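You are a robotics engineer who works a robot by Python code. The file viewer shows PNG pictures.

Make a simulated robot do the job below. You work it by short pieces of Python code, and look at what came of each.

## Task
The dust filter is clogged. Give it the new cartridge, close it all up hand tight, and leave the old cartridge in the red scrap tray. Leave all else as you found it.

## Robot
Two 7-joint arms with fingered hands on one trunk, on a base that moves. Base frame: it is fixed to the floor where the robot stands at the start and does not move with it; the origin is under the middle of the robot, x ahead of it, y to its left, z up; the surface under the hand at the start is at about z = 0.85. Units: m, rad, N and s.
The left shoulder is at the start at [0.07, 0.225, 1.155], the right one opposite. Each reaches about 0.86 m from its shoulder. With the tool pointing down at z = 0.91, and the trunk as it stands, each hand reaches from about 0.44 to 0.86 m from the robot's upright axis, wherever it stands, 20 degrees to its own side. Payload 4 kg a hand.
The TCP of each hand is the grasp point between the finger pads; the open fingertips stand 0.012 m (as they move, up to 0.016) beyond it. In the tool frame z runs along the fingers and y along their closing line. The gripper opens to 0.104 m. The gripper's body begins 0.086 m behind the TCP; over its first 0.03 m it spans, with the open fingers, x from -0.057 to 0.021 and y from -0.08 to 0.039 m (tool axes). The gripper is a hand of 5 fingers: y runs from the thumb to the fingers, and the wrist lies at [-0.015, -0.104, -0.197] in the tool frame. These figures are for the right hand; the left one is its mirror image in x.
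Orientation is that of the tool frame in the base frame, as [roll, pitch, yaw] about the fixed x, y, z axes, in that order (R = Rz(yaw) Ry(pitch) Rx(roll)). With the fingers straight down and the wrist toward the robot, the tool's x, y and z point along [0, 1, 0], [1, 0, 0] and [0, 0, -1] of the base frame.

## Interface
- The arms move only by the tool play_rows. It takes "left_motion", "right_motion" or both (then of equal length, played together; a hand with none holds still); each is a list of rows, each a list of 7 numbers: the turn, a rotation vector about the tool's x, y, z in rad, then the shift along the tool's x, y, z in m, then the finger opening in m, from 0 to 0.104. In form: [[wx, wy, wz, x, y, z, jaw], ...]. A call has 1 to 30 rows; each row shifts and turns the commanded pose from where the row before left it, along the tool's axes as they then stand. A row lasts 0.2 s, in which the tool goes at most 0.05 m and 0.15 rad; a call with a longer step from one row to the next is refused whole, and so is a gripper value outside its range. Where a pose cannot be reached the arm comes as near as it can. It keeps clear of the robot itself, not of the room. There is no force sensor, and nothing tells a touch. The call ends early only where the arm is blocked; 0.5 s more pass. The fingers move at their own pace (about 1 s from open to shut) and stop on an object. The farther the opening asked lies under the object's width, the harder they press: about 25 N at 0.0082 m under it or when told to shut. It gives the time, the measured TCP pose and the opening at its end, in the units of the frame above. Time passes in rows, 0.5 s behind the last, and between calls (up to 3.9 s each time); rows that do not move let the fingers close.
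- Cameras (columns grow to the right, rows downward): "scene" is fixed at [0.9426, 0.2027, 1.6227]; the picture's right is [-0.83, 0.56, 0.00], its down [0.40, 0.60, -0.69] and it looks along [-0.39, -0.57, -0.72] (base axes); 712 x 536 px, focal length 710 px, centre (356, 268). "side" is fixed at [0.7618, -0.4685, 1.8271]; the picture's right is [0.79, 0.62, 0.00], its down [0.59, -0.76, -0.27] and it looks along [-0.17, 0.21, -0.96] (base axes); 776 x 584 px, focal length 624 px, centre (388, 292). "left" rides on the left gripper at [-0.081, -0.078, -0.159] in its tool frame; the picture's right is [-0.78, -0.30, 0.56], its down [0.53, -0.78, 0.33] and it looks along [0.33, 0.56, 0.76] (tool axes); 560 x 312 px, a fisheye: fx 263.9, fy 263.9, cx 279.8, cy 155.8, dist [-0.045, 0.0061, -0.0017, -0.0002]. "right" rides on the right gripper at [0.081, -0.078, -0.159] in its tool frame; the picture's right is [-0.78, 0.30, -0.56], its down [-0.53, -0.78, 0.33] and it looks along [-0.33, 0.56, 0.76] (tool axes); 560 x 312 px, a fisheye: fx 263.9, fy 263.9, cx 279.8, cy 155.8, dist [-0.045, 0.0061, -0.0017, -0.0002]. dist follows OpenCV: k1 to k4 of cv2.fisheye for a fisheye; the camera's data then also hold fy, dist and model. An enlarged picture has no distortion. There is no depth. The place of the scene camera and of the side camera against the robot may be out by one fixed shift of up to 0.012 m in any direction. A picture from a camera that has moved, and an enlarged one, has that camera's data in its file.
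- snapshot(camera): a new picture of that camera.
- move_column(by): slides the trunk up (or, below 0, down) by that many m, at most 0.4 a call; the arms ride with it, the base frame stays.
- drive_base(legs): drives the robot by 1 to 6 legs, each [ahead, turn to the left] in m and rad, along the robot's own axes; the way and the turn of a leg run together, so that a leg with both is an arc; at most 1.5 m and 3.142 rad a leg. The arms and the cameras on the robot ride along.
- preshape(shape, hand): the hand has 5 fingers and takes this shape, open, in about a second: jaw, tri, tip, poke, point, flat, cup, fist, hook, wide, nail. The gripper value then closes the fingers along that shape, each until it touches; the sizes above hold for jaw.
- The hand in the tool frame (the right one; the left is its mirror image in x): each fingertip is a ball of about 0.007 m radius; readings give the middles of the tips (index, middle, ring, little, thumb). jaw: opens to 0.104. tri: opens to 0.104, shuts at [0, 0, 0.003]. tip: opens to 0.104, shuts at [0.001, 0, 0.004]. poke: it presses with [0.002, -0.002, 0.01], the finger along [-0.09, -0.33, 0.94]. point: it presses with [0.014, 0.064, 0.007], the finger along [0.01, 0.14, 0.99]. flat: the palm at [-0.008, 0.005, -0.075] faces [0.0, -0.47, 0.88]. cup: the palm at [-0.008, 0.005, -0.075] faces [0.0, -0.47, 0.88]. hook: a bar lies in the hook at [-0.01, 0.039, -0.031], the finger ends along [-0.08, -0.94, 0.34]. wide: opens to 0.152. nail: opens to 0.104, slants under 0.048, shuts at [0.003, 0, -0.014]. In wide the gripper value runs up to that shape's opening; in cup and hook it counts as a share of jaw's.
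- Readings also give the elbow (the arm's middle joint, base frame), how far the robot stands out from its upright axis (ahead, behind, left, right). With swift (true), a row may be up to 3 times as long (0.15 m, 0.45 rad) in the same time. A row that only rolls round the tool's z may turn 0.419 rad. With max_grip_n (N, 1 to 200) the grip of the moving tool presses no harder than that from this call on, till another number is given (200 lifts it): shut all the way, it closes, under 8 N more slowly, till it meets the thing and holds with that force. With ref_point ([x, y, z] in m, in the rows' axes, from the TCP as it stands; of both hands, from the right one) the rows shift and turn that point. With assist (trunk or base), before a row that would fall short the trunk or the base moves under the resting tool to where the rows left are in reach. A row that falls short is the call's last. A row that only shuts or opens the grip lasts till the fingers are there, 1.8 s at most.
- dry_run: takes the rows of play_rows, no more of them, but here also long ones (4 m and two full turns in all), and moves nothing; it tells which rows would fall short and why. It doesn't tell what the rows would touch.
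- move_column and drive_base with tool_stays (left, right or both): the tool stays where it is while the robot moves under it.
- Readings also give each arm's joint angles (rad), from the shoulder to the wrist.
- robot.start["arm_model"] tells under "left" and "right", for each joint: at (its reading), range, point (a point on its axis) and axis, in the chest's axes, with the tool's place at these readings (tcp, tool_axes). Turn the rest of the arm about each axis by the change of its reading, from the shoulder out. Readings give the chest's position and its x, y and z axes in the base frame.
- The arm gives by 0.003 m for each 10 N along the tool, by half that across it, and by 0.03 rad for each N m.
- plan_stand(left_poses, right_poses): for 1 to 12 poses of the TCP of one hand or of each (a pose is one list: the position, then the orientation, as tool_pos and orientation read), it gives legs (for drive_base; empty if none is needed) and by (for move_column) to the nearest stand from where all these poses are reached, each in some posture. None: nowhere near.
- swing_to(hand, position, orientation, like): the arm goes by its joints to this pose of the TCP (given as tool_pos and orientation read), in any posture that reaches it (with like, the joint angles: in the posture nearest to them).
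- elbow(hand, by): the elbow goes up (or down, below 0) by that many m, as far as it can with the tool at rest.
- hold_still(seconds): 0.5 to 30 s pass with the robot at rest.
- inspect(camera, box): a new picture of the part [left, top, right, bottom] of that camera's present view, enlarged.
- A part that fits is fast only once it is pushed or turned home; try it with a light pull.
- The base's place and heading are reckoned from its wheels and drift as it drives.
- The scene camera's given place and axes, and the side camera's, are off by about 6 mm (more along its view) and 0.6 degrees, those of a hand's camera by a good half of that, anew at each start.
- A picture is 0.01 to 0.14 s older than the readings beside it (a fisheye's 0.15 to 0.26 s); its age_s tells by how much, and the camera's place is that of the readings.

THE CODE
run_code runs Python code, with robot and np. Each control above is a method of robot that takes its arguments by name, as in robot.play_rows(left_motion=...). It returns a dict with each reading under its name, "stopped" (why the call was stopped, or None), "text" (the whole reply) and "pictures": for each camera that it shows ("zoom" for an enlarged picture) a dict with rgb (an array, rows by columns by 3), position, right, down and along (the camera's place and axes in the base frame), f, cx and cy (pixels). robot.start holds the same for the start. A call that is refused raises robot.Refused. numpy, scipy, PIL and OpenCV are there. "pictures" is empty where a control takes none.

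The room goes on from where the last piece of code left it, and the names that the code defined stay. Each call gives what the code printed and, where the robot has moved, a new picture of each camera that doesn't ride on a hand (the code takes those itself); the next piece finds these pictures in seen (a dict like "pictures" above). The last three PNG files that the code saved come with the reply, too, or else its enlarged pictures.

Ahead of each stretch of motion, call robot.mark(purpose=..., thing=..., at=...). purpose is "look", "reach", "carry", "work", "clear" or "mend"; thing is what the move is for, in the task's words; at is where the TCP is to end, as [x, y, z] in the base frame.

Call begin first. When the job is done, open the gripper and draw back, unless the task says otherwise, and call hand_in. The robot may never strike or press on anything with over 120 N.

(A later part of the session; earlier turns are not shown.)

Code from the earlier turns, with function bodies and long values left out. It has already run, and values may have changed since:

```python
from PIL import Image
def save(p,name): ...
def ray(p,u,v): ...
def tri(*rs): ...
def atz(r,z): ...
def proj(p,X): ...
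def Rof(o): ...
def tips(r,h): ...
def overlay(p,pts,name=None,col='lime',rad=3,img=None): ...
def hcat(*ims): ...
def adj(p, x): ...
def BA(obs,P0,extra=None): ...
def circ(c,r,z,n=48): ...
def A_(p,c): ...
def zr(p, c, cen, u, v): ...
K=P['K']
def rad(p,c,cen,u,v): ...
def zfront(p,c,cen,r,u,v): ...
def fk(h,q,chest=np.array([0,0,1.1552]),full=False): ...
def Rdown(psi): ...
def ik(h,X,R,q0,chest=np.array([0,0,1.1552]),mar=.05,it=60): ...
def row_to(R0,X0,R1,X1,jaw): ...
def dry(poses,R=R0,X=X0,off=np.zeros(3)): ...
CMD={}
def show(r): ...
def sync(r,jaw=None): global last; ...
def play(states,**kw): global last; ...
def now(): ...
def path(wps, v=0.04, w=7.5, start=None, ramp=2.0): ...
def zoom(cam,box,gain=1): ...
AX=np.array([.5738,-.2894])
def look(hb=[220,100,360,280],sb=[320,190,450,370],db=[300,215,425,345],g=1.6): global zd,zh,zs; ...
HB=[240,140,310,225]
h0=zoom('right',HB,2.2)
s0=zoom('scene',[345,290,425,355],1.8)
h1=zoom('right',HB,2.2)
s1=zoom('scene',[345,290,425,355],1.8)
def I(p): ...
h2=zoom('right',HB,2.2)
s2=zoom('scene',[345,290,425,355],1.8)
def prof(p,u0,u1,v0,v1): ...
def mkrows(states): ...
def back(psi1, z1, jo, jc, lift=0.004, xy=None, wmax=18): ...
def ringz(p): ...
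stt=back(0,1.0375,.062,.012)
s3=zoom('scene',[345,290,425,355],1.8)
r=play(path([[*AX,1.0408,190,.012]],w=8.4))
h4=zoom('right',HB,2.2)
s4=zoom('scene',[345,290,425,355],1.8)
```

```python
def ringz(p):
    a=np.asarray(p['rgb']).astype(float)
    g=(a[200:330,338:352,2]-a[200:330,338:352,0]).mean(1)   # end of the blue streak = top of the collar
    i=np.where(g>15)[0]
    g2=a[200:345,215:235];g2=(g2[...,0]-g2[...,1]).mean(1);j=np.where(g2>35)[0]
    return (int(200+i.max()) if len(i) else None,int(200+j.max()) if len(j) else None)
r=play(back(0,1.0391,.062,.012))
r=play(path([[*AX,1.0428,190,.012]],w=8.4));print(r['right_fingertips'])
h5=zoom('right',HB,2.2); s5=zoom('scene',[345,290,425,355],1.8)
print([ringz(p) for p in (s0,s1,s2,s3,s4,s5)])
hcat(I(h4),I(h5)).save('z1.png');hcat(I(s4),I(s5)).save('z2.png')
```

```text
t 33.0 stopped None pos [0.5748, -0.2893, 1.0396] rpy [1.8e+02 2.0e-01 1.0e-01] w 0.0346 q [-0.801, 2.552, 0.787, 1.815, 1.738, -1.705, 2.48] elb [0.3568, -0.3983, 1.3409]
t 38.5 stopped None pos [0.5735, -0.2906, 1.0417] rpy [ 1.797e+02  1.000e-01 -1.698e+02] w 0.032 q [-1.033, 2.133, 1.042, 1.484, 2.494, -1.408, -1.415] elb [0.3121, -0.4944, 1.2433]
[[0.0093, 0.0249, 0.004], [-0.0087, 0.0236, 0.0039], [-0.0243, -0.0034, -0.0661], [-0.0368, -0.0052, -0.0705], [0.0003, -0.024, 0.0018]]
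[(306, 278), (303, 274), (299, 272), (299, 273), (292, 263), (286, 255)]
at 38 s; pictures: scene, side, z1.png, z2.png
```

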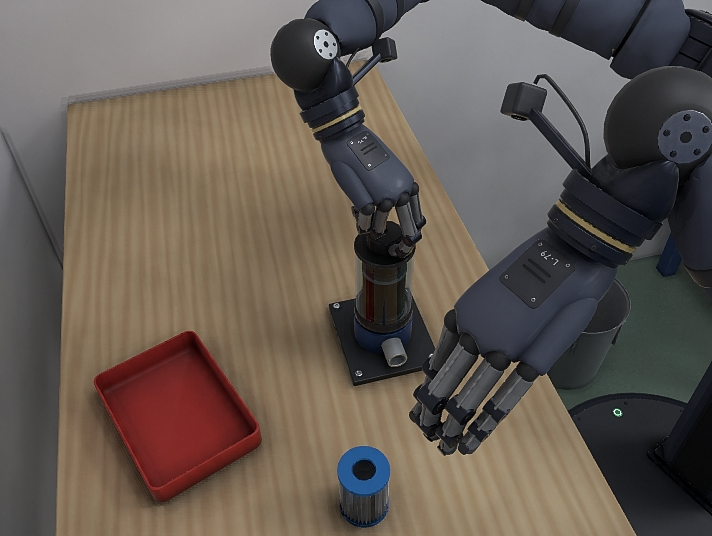

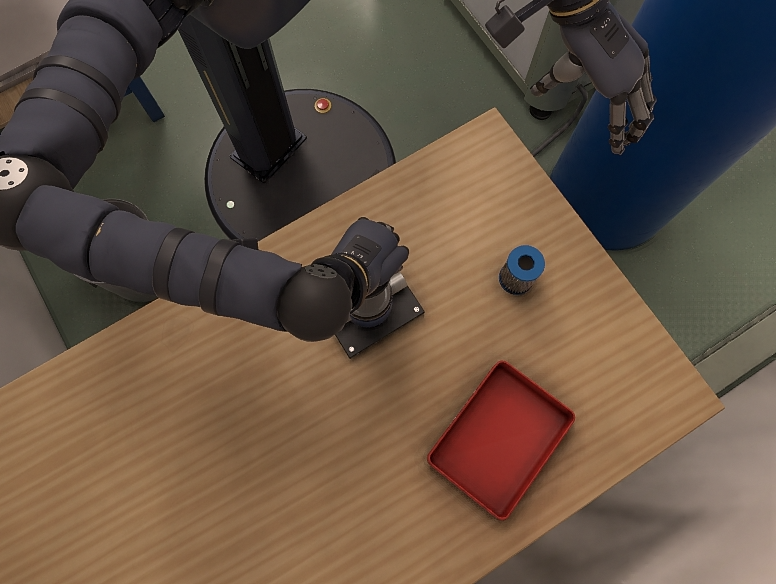

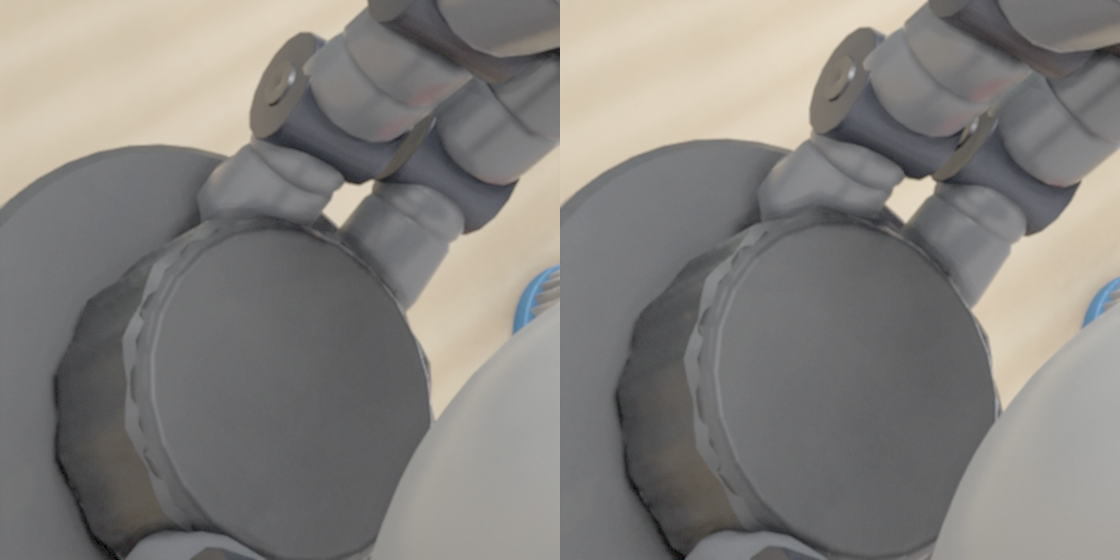

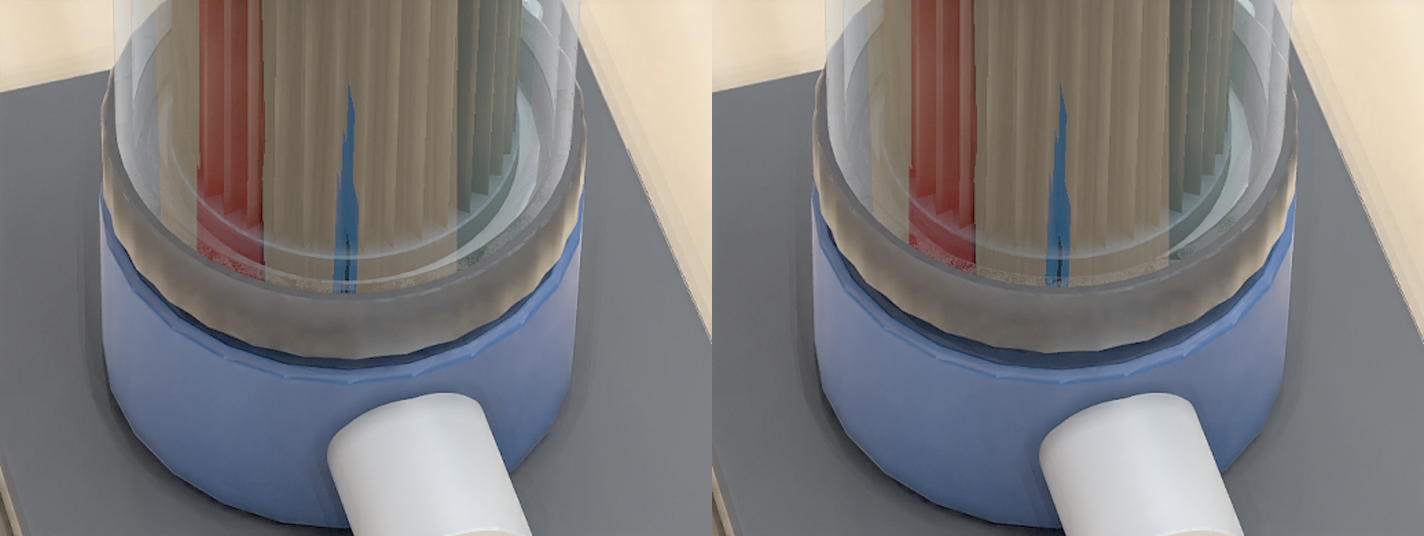

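```python
r=play(back(0,1.0407,.062,.012))
s6a=zoom('scene',[345,290,425,355],1.8)
r=play(path([[*AX,1.0448,190,.012]],w=8.4));print(r['right_fingertips'])
h6=zoom('right',HB,2.2); s6=zoom('scene',[345,290,425,355],1.8)
print([ringz(p) for p in (s0,s2,s4,s5,s6a,s6)])
hcat(I(h5),I(h6)).save('z1.png');hcat(I(s5),I(s6)).save('z2.png')
```

```text
t 44.1 stopped None pos [0.575, -0.2896, 1.0415] rpy [ 1.799e+02  1.000e-01 -1.000e-01] w 0.0319 q [-0.826, 2.532, 0.829, 1.815, 1.719, -1.742, 2.491] elb [0.3611, -0.4035, 1.3357]
t 49.7 stopped None pos [0.5746, -0.2906, 1.0471] rpy [ 180.    -0.2 -170.1] w 0.03 q [-0.99, 2.155, 0.986, 1.477, 2.525, -1.401, -1.424] elb [0.314, -0.4919, 1.2536]
[[0.0098, 0.023, 0.0038], [-0.0096, 0.0227, 0.0038], [-0.0249, -0.0042, -0.0659], [-0.037, -0.005, -0.0709], [-0.0001, -0.0248, 0.0028]]
[(306, 278), (299, 272), (292, 263), (286, 255), (286, 258), (267, 241)]
at 50 s; pictures: scene, side, z1.png, z2.png
```

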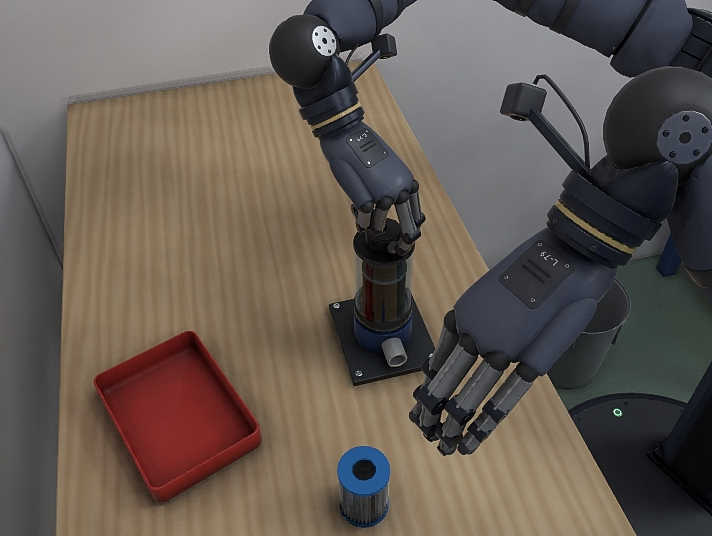

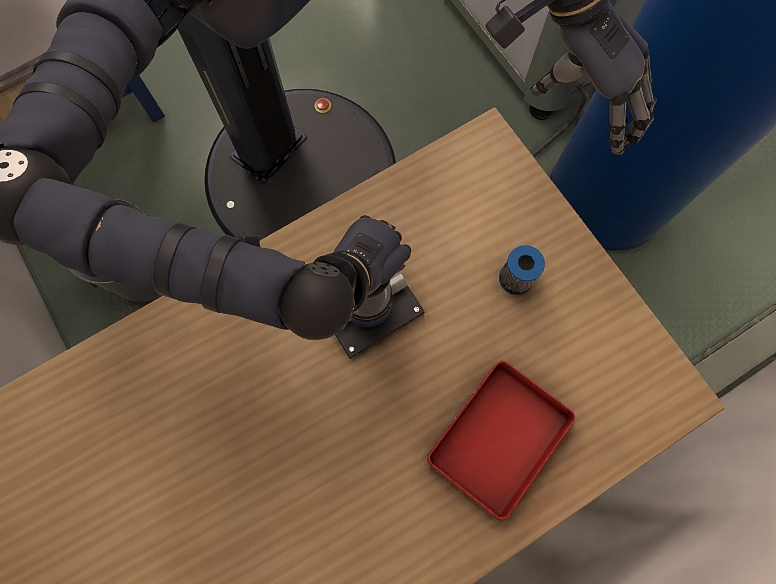

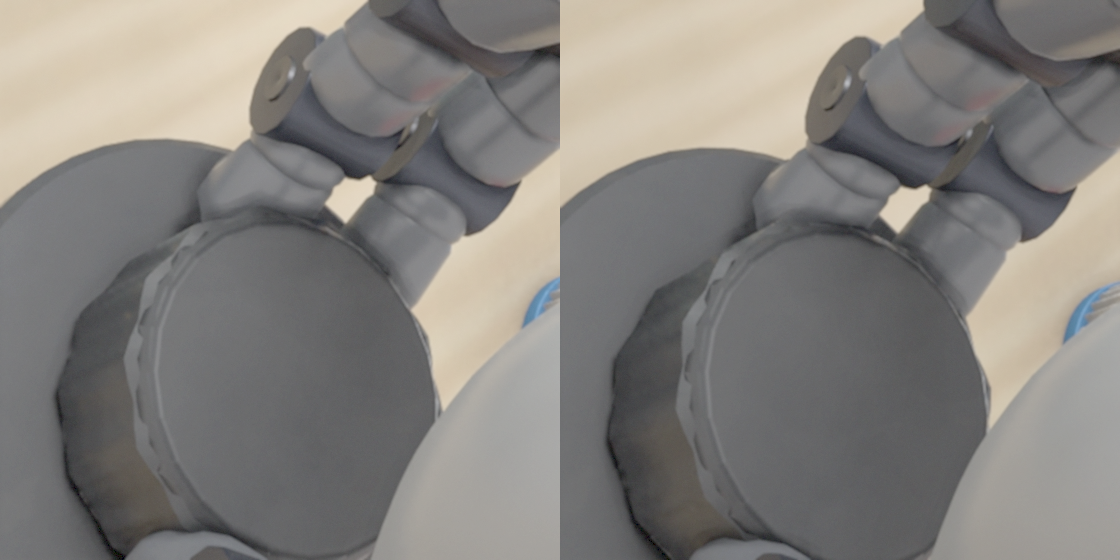

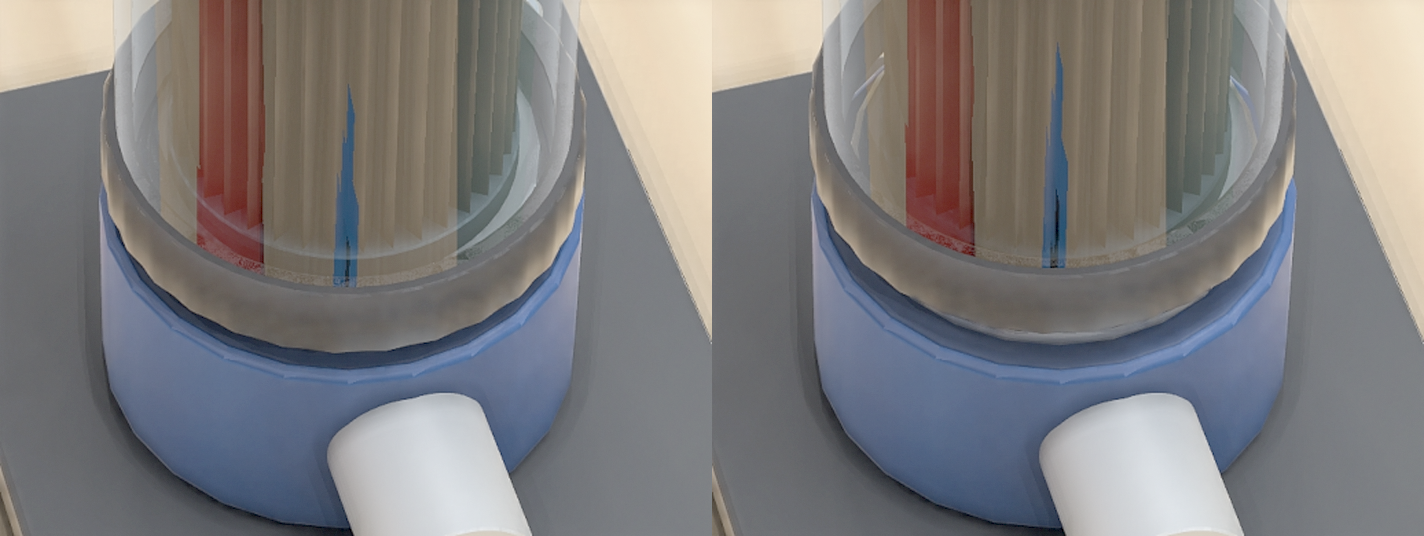

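```python
PB=np.array([.56,-.47])
robot.mark(purpose='carry',thing='dust filter bowl, to the table beside the filter',at=[*PB,.987])
stt=path([[*AX,1.18,190,.012]],v=.016,ramp=3)
print(robot.dry_run(right_motion=mkrows(stt))['text'])
r=play(stt);print(r['right_fingertips'])
zs=zoom('scene',[320,130,450,270],1.6);save(zs,'z1.png')
zs2=zoom('scene',[325,240,445,370],1.6);save(zs2,'z2.png')
zl=robot.snapshot(camera='left')['pictures']['left'];zr_=robot.snapshot(camera='right')['pictures']['right'];hcat(I(zl),I(zr_)).save('z3.png')
```

```text
every row is in reach
right fingertips at the last pose, as now bent (base frame): [[0.561, -0.269, 1.178], [0.58, -0.266, 1.178], [0.601, -0.29, 1.248], [0.613, -0.289, 1.253], [0.58, -0.315, 1.179]]
t 52.8 stopped None pos [0.5751, -0.2899, 1.1818] rpy [ 1.797e+02 -1.000e-01 -1.702e+02] w 0.0291 q [-0.82, 2.269, 1.056, 1.26, 2.627, -1.667, -1.321] elb [0.3151, -0.4648, 1.3005]
[[0.0098, 0.023, 0.0038], [-0.0096, 0.0227, 0.0038], [-0.0249, -0.0042, -0.0659], [-0.037, -0.005, -0.0709], [0.0014, -0.0245, 0.0023]]
at 53 s; pictures: scene, side, z1.png, z2.png, z3.png
```

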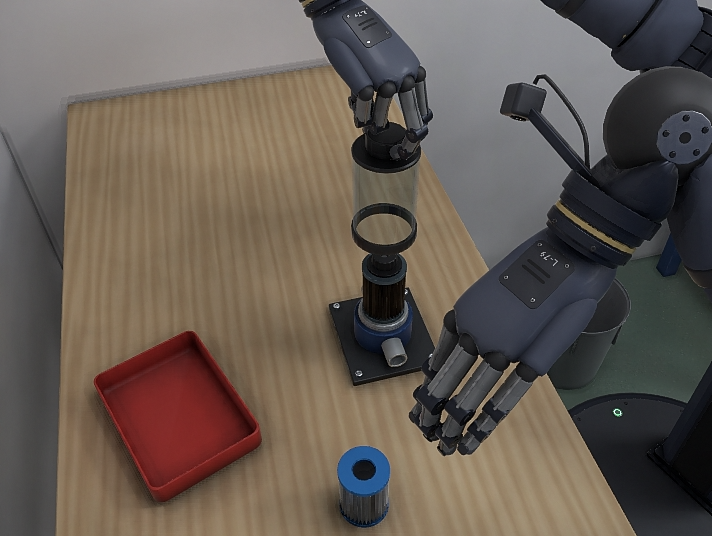

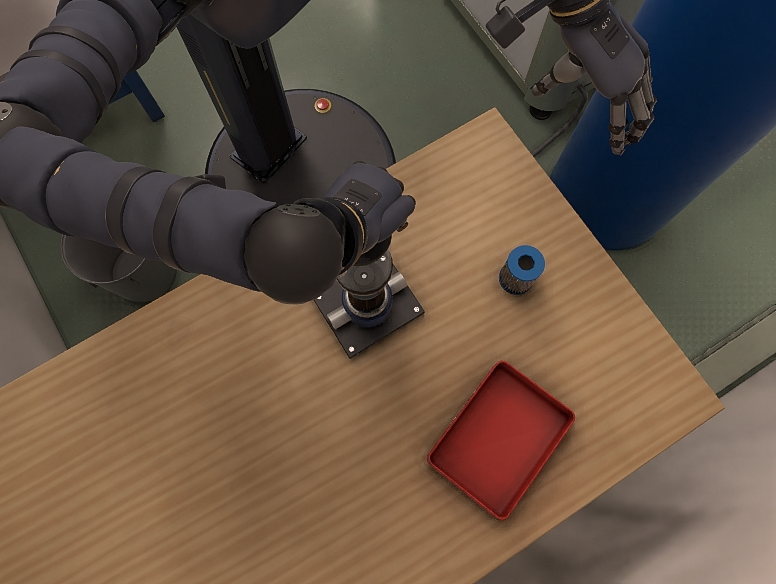

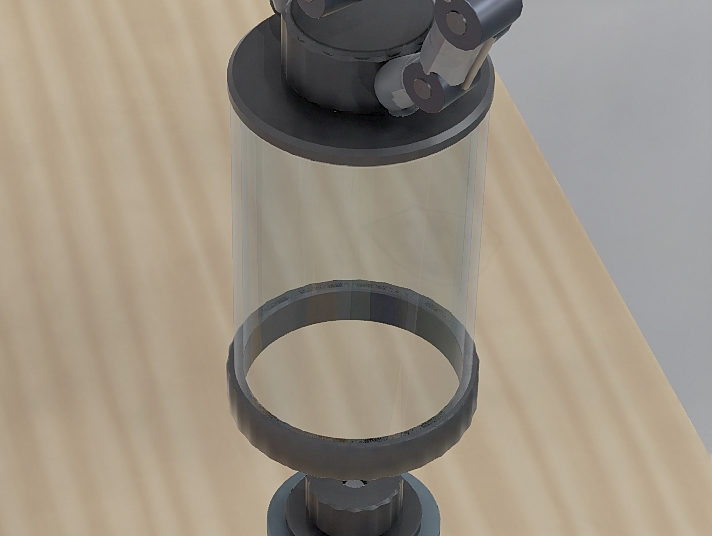

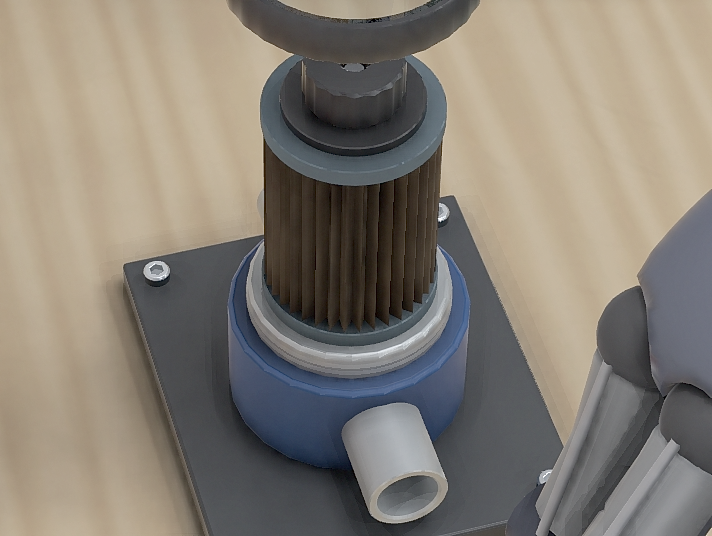

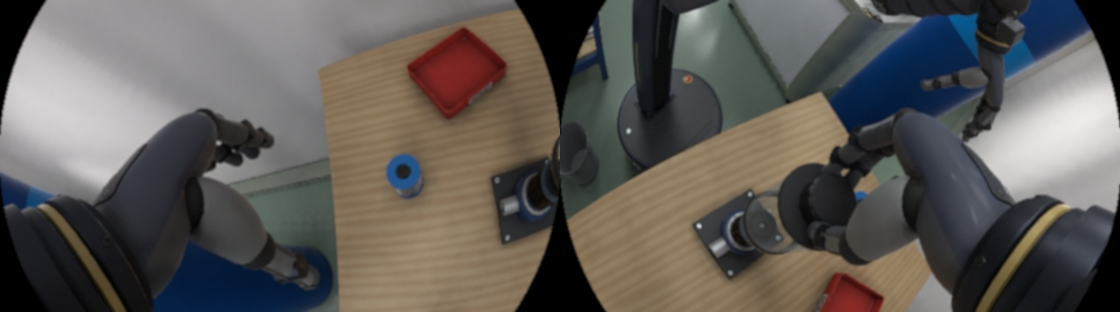

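```python
stt=path([[.568,-.385,1.175,165,.012],[*PB,1.08,130,.012],[*PB,1.0,120,.012]],v=.032,w=7)
stt+=[[*PB,.993,120,.012],[*PB,.989,120,.012],[*PB,.9865,120,.012]]
print(robot.dry_run(right_motion=mkrows(stt))['text'][:40])
r=play(stt);print(r['right_fingertips'])
zs=zoom('scene',[250,150,370,290],1.6);save(zs,'z1.png')
zs2=zoom('scene',[350,235,420,300],2.0);save(zs2,'z2.png')
zd=zoom('side',[335,245,400,305],2.0);save(zd,'z3.png')
overlay(A_(zs,'scene'),circ(PB,.0385,.85,24),rad=1,name='z1.png')
```

```text
every row is in reach
right fingertips a
t 56.4 stopped None pos [0.5602, -0.4706, 0.9889] rpy [ 1.799e+02 -1.000e-01  1.200e+02] w 0.0302 q [-0.581, 1.585, 0.661, 1.686, 1.864, -1.056, -0.457] elb [0.1666, -0.5535, 1.1627]
[[0.0103, 0.0222, 0.0045], [-0.0075, 0.023, 0.0035], [-0.0249, -0.0042, -0.0659], [-0.037, -0.005, -0.0709], [0.0003, -0.0248, 0.0029]]
at 56 s; pictures: scene, side, z2.png, z3.png, z1.png
```

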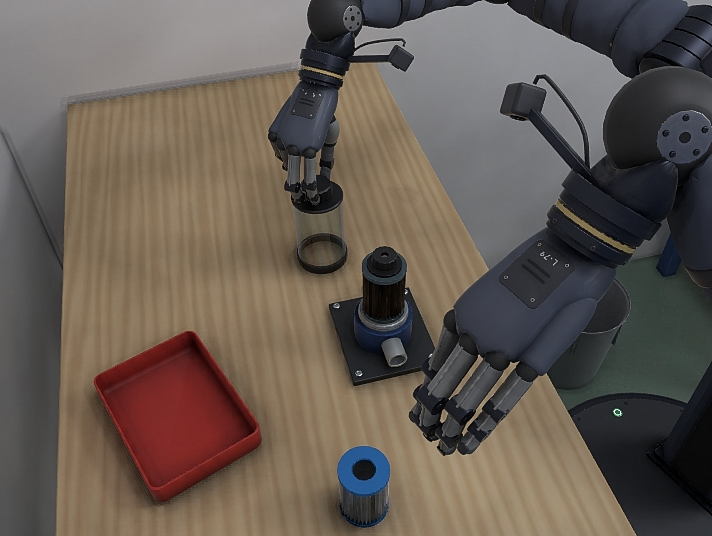

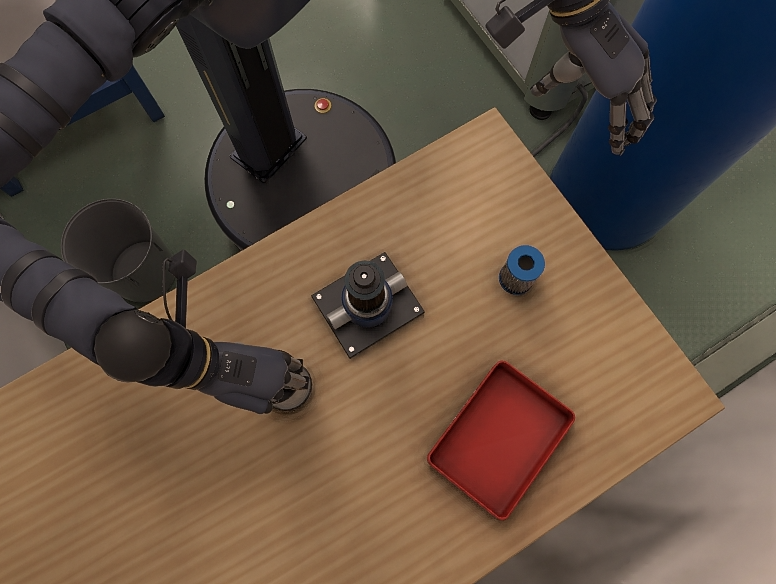

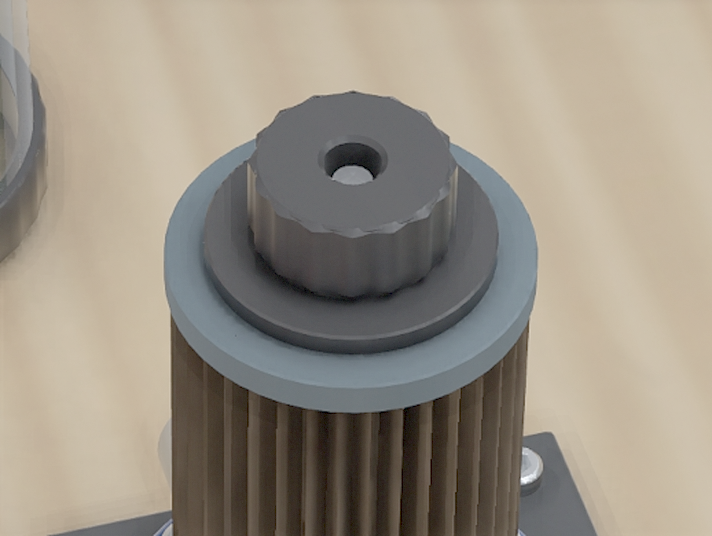

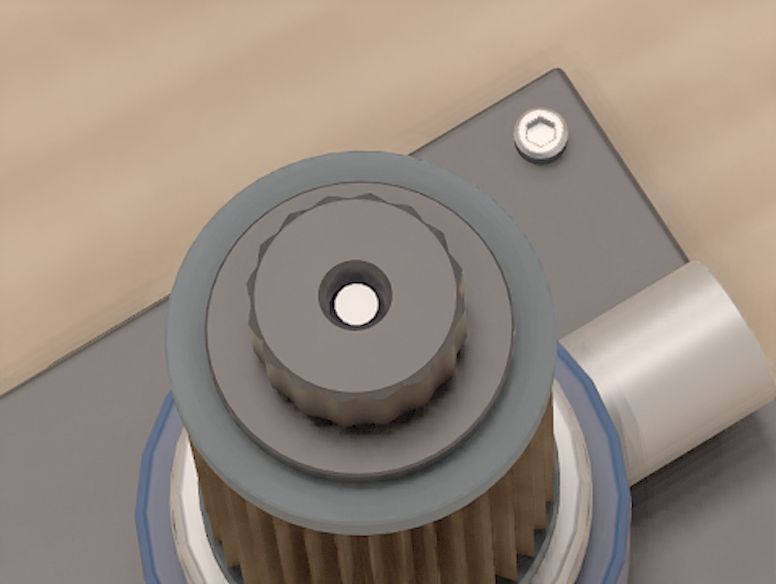

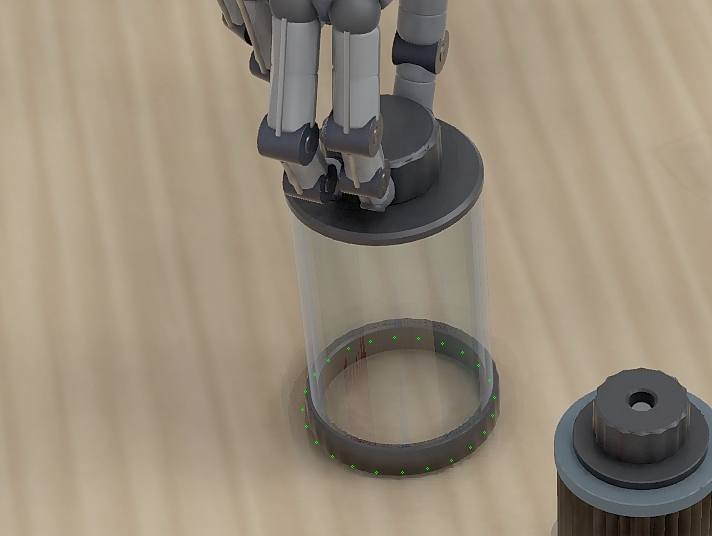

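```python
nut_s0=zs2;nut_d0=zd
print('hole',tri(ray(A_(zs2,'scene'),353,159),ray(A_(zd,'side'),355.5,293)))
print('rod',tri(ray(A_(zs2,'scene'),352,179),ray(A_(zd,'side'),356.5,303)))
K2=np.r_[AX,0]
print('nut r',rad(zs2,'scene',K2,248,175),rad(zs2,'scene',K2,458,175),'flange',rad(zs2,'scene',K2,203,235),rad(zs2,'scene',K2,498,235),'cap',rad(zs2,'scene',K2,164,260),rad(zs2,'scene',K2,537,260))
print('hole',rad(zs2,'scene',K2,325,160),rad(zs2,'scene',K2,381,160),'chamfer',rad(zs2,'scene',K2,318,159),rad(zs2,'scene',K2,388,159),'rodtop',rad(zd,'side',K2,334,303),rad(zd,'side',K2,379,303))
print('nut bottom',zfront(zs2,'scene',K2,.0155,352,298),'flange top',zfront(zs2,'scene',K2,.022,352,341),'flange bottom',zfront(zs2,'scene',K2,.022,352,354),'cap top',zfront(zs2,'scene',K2,.028,352,388),zfront(zs2,'scene',K2,.028,352,413))
s7=zoom('scene',[345,290,425,355],1.8);save(s7,'z1.png')
```

```text
hole (array([ 0.5741, -0.2895,  1.0082]), [0.0001, 0.0001])
rod (array([ 0.5741, -0.2896,  1.0039]), [0.0001, 0.0001])
nut r (-0.0158, 1.0045) (0.0153, 1.0056) flange (-0.0225, 0.992) (0.0216, 0.9935) cap (-0.0284, 0.9868) (0.0276, 0.9889)
hole (-0.0045, 1.0077) (0.0038, 1.008) chamfer (-0.0055, 1.0079) (0.0048, 1.0083) rodtop (-0.0031, 1.0045) (0.0032, 1.0019)
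nut bottom 0.9945 flange top 0.9921 flange bottom 0.9893 cap top 0.9884 0.983
at 56 s; pictures: z1.png
```

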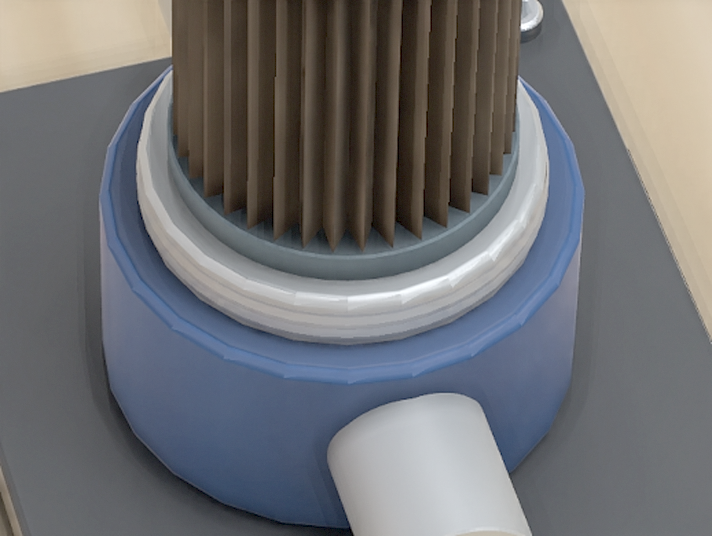

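```python
robot.mark(purpose='clear',thing='dust filter bowl',at=[*PB,1.03])
r=play([[*PB,.9865,120,.060],[*PB,.997,120,.060],[*PB,1.015,119,.060]])
robot.mark(purpose='reach',thing='knurled nut on the cartridge',at=[*AX,1.006])
stt=path([[.563,-.43,1.045,95,.058],[.572,-.31,1.05,25,.052],[*AX,1.028,3,.05],[*AX,1.006,0,.048]],v=.03,w=8.3)+[[*AX,1.006,0,.002]]
print(len(stt),robot.dry_run(right_motion=mkrows(stt))['text'][:40])
r=play(stt);print(r['right_fingertips'])
NB=[350,235,420,300]
n0h=zoom('right',HB,2.2);n0=zoom('scene',NB,2.0);hcat(I(n0h),I(n0)).save('z1.png')
```

```text
t 58.5 stopped None pos [0.5582, -0.4689, 1.0173] rpy [ 1.798e+02 -1.000e-01  1.190e+02] w 0.0596 q [-0.534, 1.597, 0.689, 1.686, 1.857, -1.121, -0.408] elb [0.1688, -0.555, 1.1668]
18 every row is in reach
right fingertips a
t 64.4 stopped None pos [0.5756, -0.2903, 1.0065] rpy [-1.8e+02  2.0e-01 -1.0e-01] w 0.0187 q [-0.904, 2.522, 0.833, 1.833, 1.663, -1.707, 2.539] elb [0.3714, -0.403, 1.3145]
[[0.0083, 0.0145, 0.0037], [-0.0094, 0.0177, 0.0038], [-0.0248, -0.0077, -0.0619], [-0.036, -0.0076, -0.0678], [0.0002, -0.0193, 0.0027]]
at 64 s; pictures: scene, side, z1.png
```

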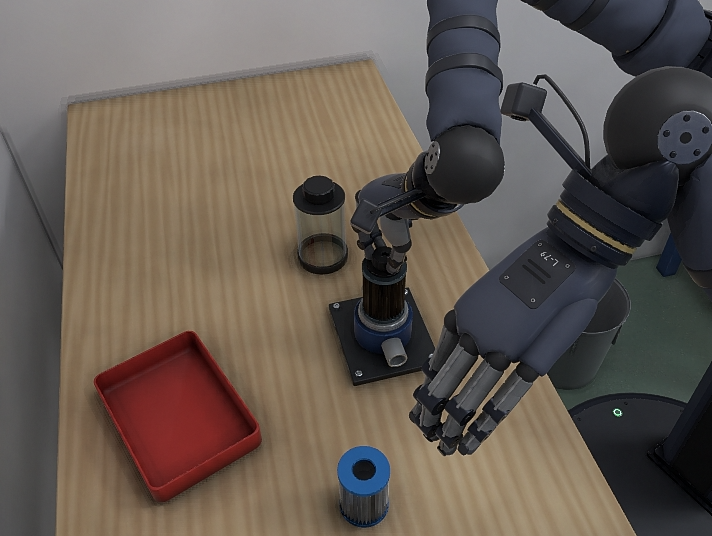

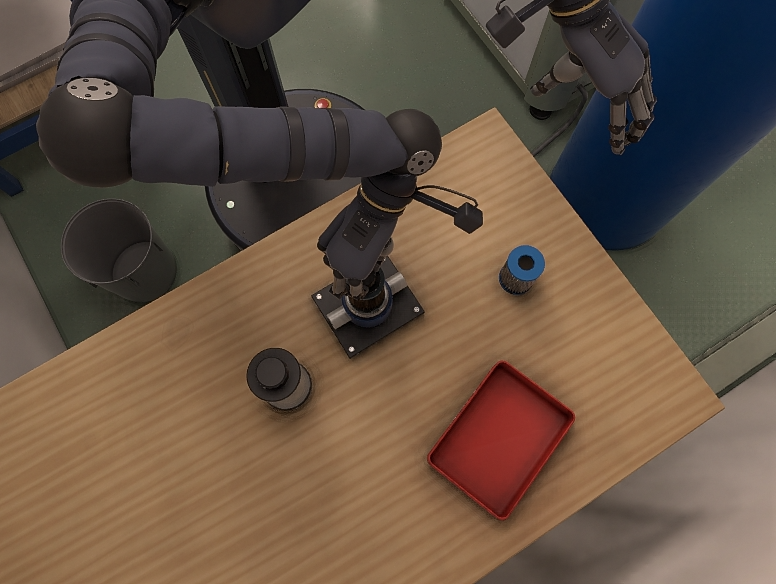

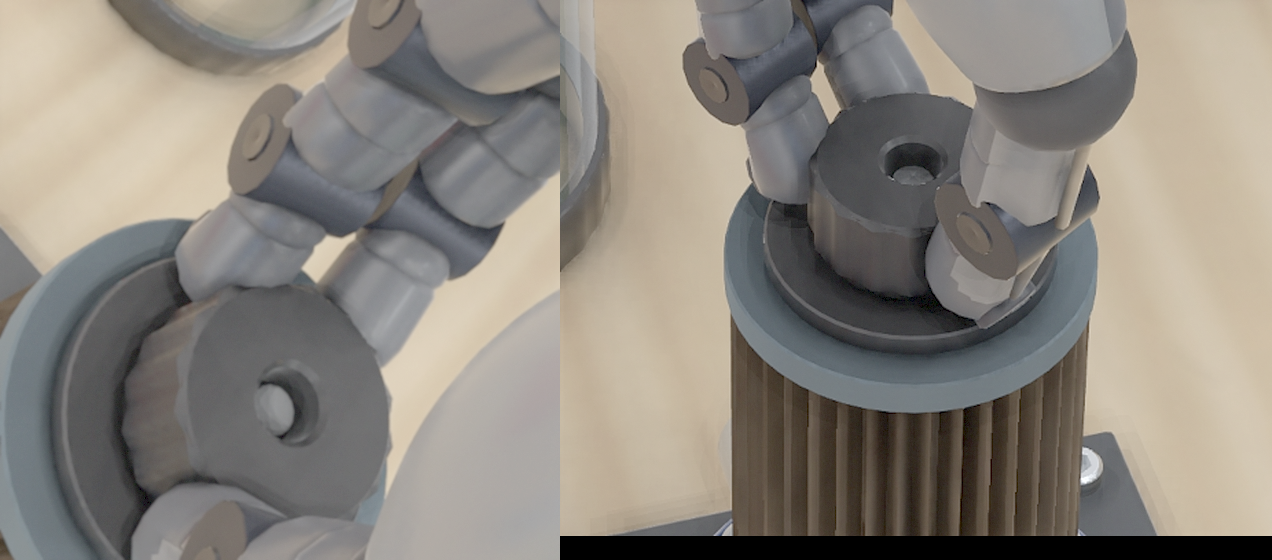

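```python
robot.mark(purpose='work',thing='unscrew the knurled nut',at=[*AX,1.007])
r=play(path([[*AX,1.0072,200,.002]],w=8.4,ramp=3));print(r['right_fingertips'])
n1h=zoom('right',HB,2.2);n1=zoom('scene',NB,2.0);hcat(I(n0h),I(n1h)).save('z1.png');hcat(I(n0),I(n1)).save('z2.png')
```

```text
t 70.2 stopped None pos [0.5735, -0.2903, 1.0079] rpy [-1.799e+02 -1.000e-01 -1.602e+02] w 0.017 q [-1.066, 2.199, 0.955, 1.443, 2.536, -1.426, -1.625] elb [0.3299, -0.4784, 1.2486]
[[0.0101, 0.0151, 0.0047], [-0.0094, 0.0177, 0.0038], [-0.0248, -0.0041, -0.0655], [-0.0369, -0.0057, -0.0713], [0.0001, -0.0187, 0.003]]
at 70 s; pictures: scene, side, z1.png, z2.png
```

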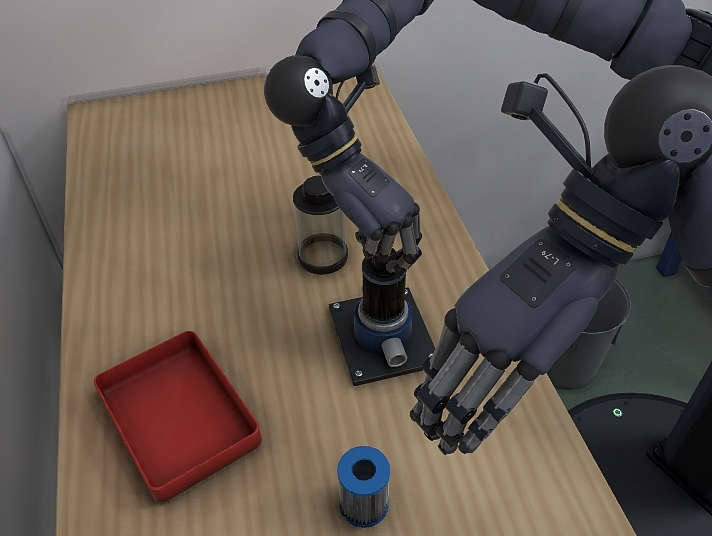

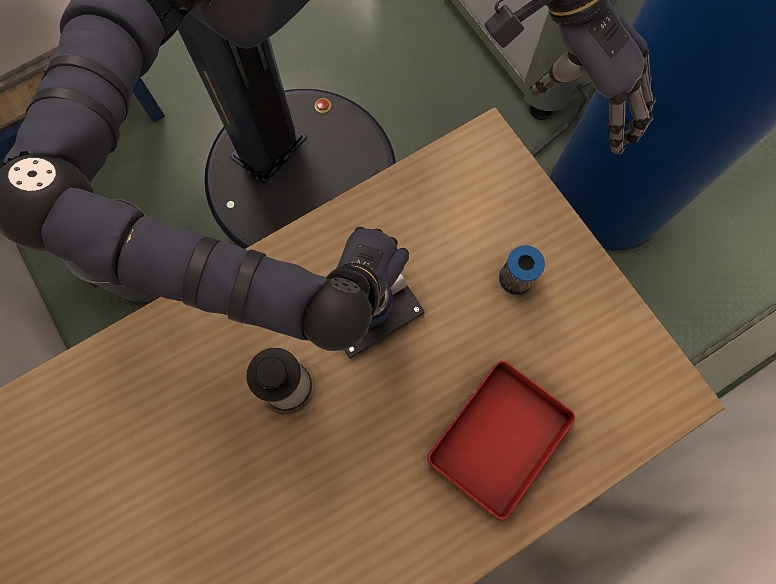

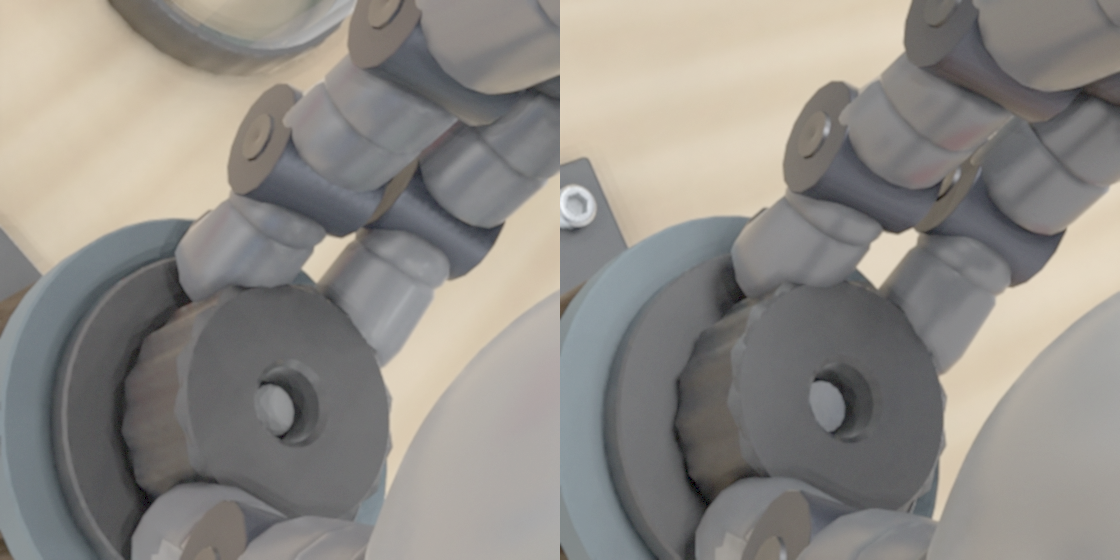

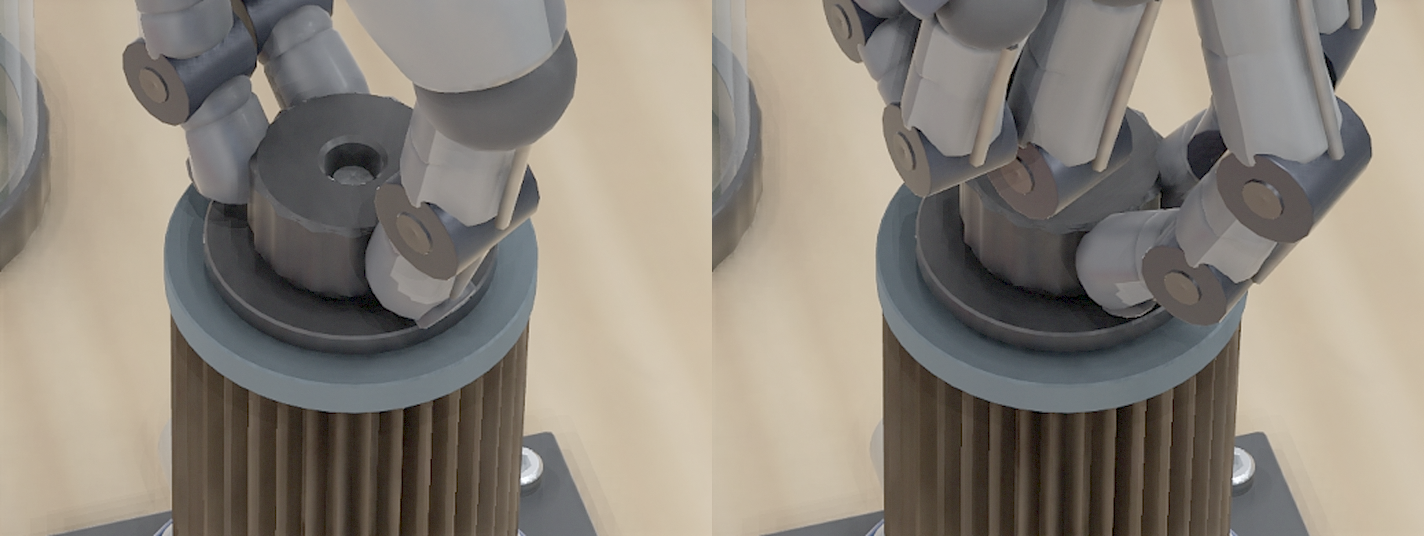

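```python
def flz(p,u0=285,u1=305):
    # lower edge of the flange against the cap, in px, against the tight state
    a=np.asarray(p['rgb']).astype(float).mean(2);out=[]
    for u in range(u0,u1,2):
        g=a[270:372,u:u+2].mean(1);dg=np.convolve(np.diff(g),[1,2,1],'same')[1:-1];i=int(np.argmax(dg[1:-1]))+1
        out.append(271+i+.5*(dg[i-1]-dg[i+1])/(dg[i-1]-2*dg[i]+dg[i+1]))
    return round(float(np.median(out)),1)
def hlz(p,u0=285,u1=305):
    # bright chamfer line on the flange's top edge
    a=np.asarray(p['rgb']).astype(float).mean(2);out=[]
    for u in range(u0,u1,2):
        g=a[285:345,u:u+2].mean(1);k=np.convolve(g,[-1,-1,0,1,2,1,0,-1,-1],'valid');i=int(np.argmax(k));out.append(289+i)
    return float(np.median(out))
print([(flz(p),hlz(p)) for p in (nut_s0,n0,n1)])
r=play(back(0,1.0067,.048,.002,lift=.003))
n2a=zoom('scene',NB,2.0)
r=play(path([[*AX,1.0092,200,.002]],w=8.4));print(r['right_fingertips'])
n2h=zoom('right',HB,2.2);n2=zoom('scene',NB,2.0);hcat(I(n1h),I(n2h)).save('z1.png');hcat(I(n2a),I(n2)).save('z2.png')
print([(flz(p),hlz(p)) for p in (n2a,n2)])
```

```text
[(345.6, 329.0), (326.3, 329.0), (322.9, 325.5)]
t 76.4 stopped None pos [0.5745, -0.2899, 1.0078] rpy [-180.     0.2   -0.3] w 0.0184 q [-0.881, 2.539, 0.799, 1.829, 1.686, -1.682, 2.536] elb [0.3708, -0.4009, 1.3219]
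t 82.1 stopped None pos [0.5712, -0.291, 1.0094] rpy [ 179.8    0.2 -160. ] w 0.0169 q [-1.075, 2.189, 0.974, 1.445, 2.529, -1.435, -1.623] elb [0.3302, -0.4824, 1.2459]
[[0.008, 0.0145, 0.0039], [-0.0095, 0.0167, 0.0048], [-0.0246, -0.0038, -0.066], [-0.0367, -0.0061, -0.0709], [0.0006, -0.0181, 0.0026]]
[(322.9, 325.5), (319.7, 322.5)]
at 82 s; pictures: scene, side, z1.png, z2.png
```

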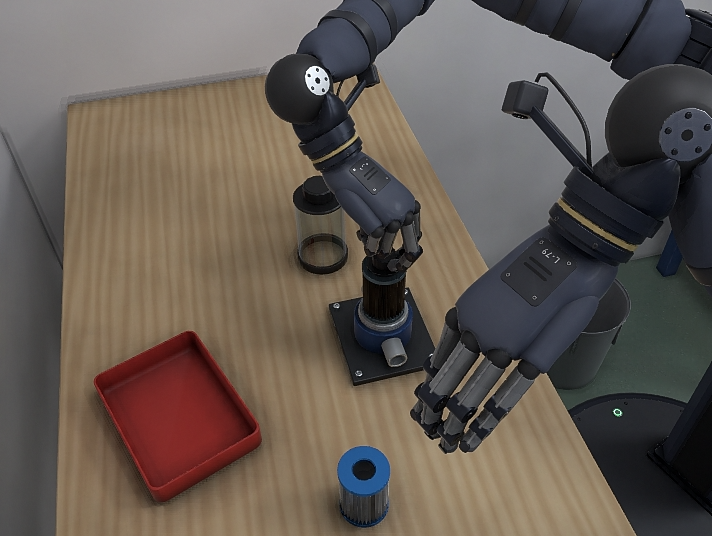

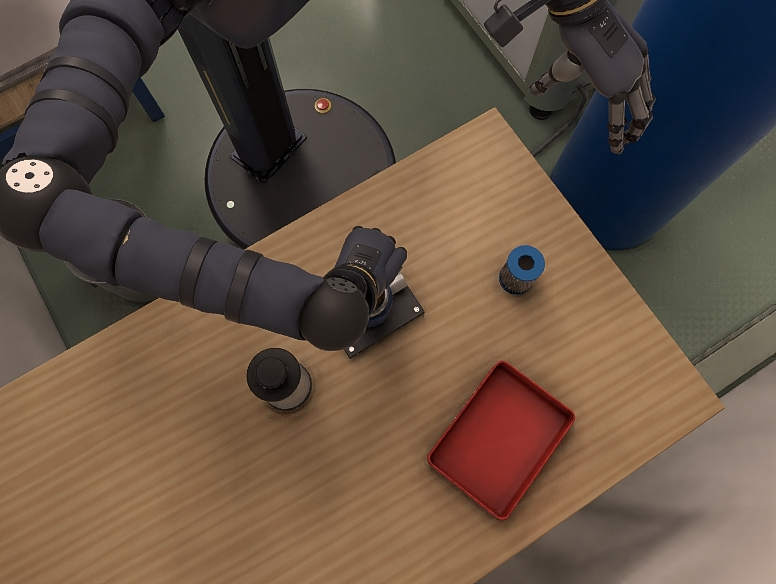

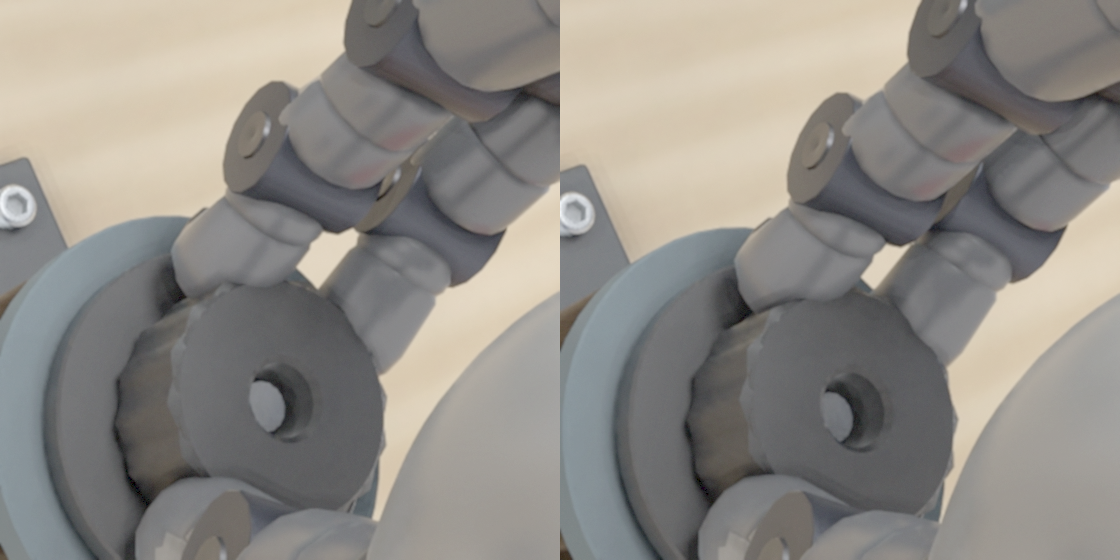

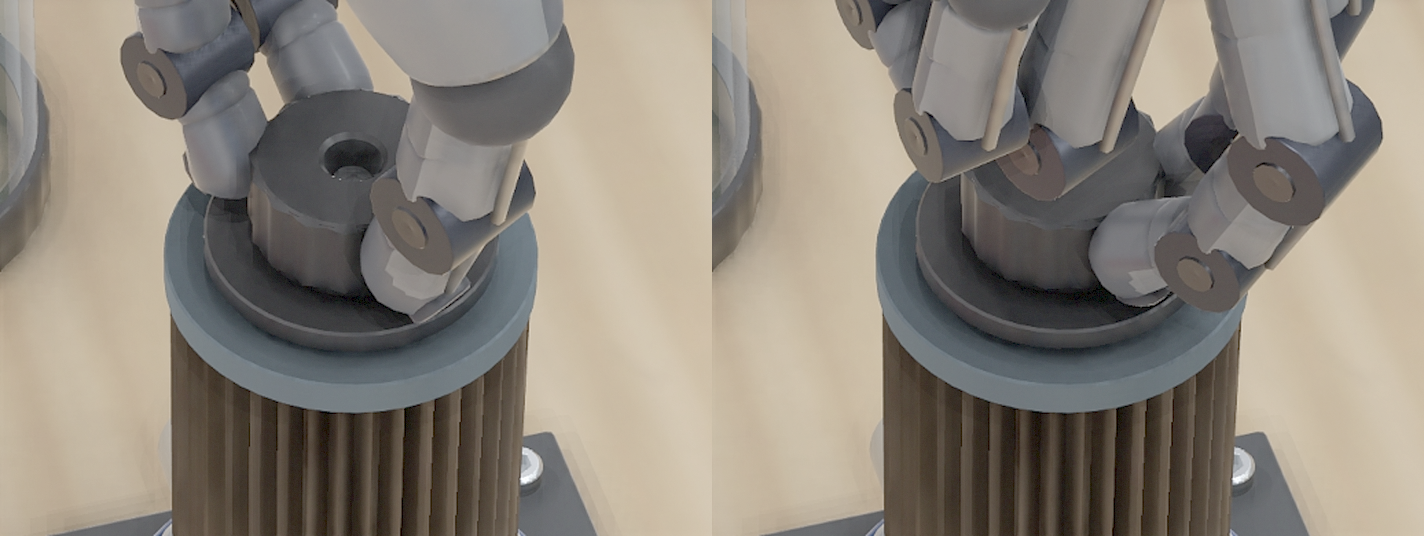

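```python
nk=2;prev=hlz(n2)
def nut_strokes(m):
    global nk,prev,nh,ns
    for i in range(m):
        z0=1.0058+.0007*nk
        r=play(back(0,z0,.048,.002,lift=.003))
        a=hlz(zoom('scene',NB,2.0))
        r=play(path([[*AX,z0+.0024,200,.002]],w=8.4));nk+=1
        nh=zoom('right',HB,2.2);ns=zoom('scene',NB,2.0);b=hlz(ns);print('stroke',nk,a,b)
        d=prev-b;prev=b
        if r['stopped'] or not 2<d<5.2: break
    hcat(I(nh),I(ns)).save('z1.png')
nut_strokes(2)
```

```text
t 88.5 stopped None pos [0.575, -0.2894, 1.0088] rpy [-179.9   -0.2   -0.3] w 0.0204 q [-0.853, 2.562, 0.757, 1.834, 1.707, -1.644, 2.538] elb [0.3686, -0.3941, 1.3324]
t 94.0 stopped None pos [0.5723, -0.2925, 1.0086] rpy [ 179.9   -0.3 -160.3] w 0.0189 q [-1.056, 2.203, 0.935, 1.44, 2.55, -1.428, -1.632] elb [0.3306, -0.4824, 1.2491]
stroke 3 322.5 319.0
t 100.4 stopped None pos [0.575, -0.2898, 1.0093] rpy [-1.799e+02 -1.000e-01  1.000e-01] w 0.0202 q [-0.866, 2.545, 0.784, 1.838, 1.691, -1.667, 2.536] elb [0.3668, -0.3974, 1.3255]
t 106.1 stopped None pos [0.5738, -0.2912, 1.0102] rpy [ 179.8    0.5 -160. ] w 0.0172 q [-1.059, 2.197, 0.955, 1.442, 2.543, -1.431, -1.632] elb [0.3293, -0.4838, 1.2445]
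stroke 4 319.0 315.5
at 106 s; pictures: scene, side, z1.png
```

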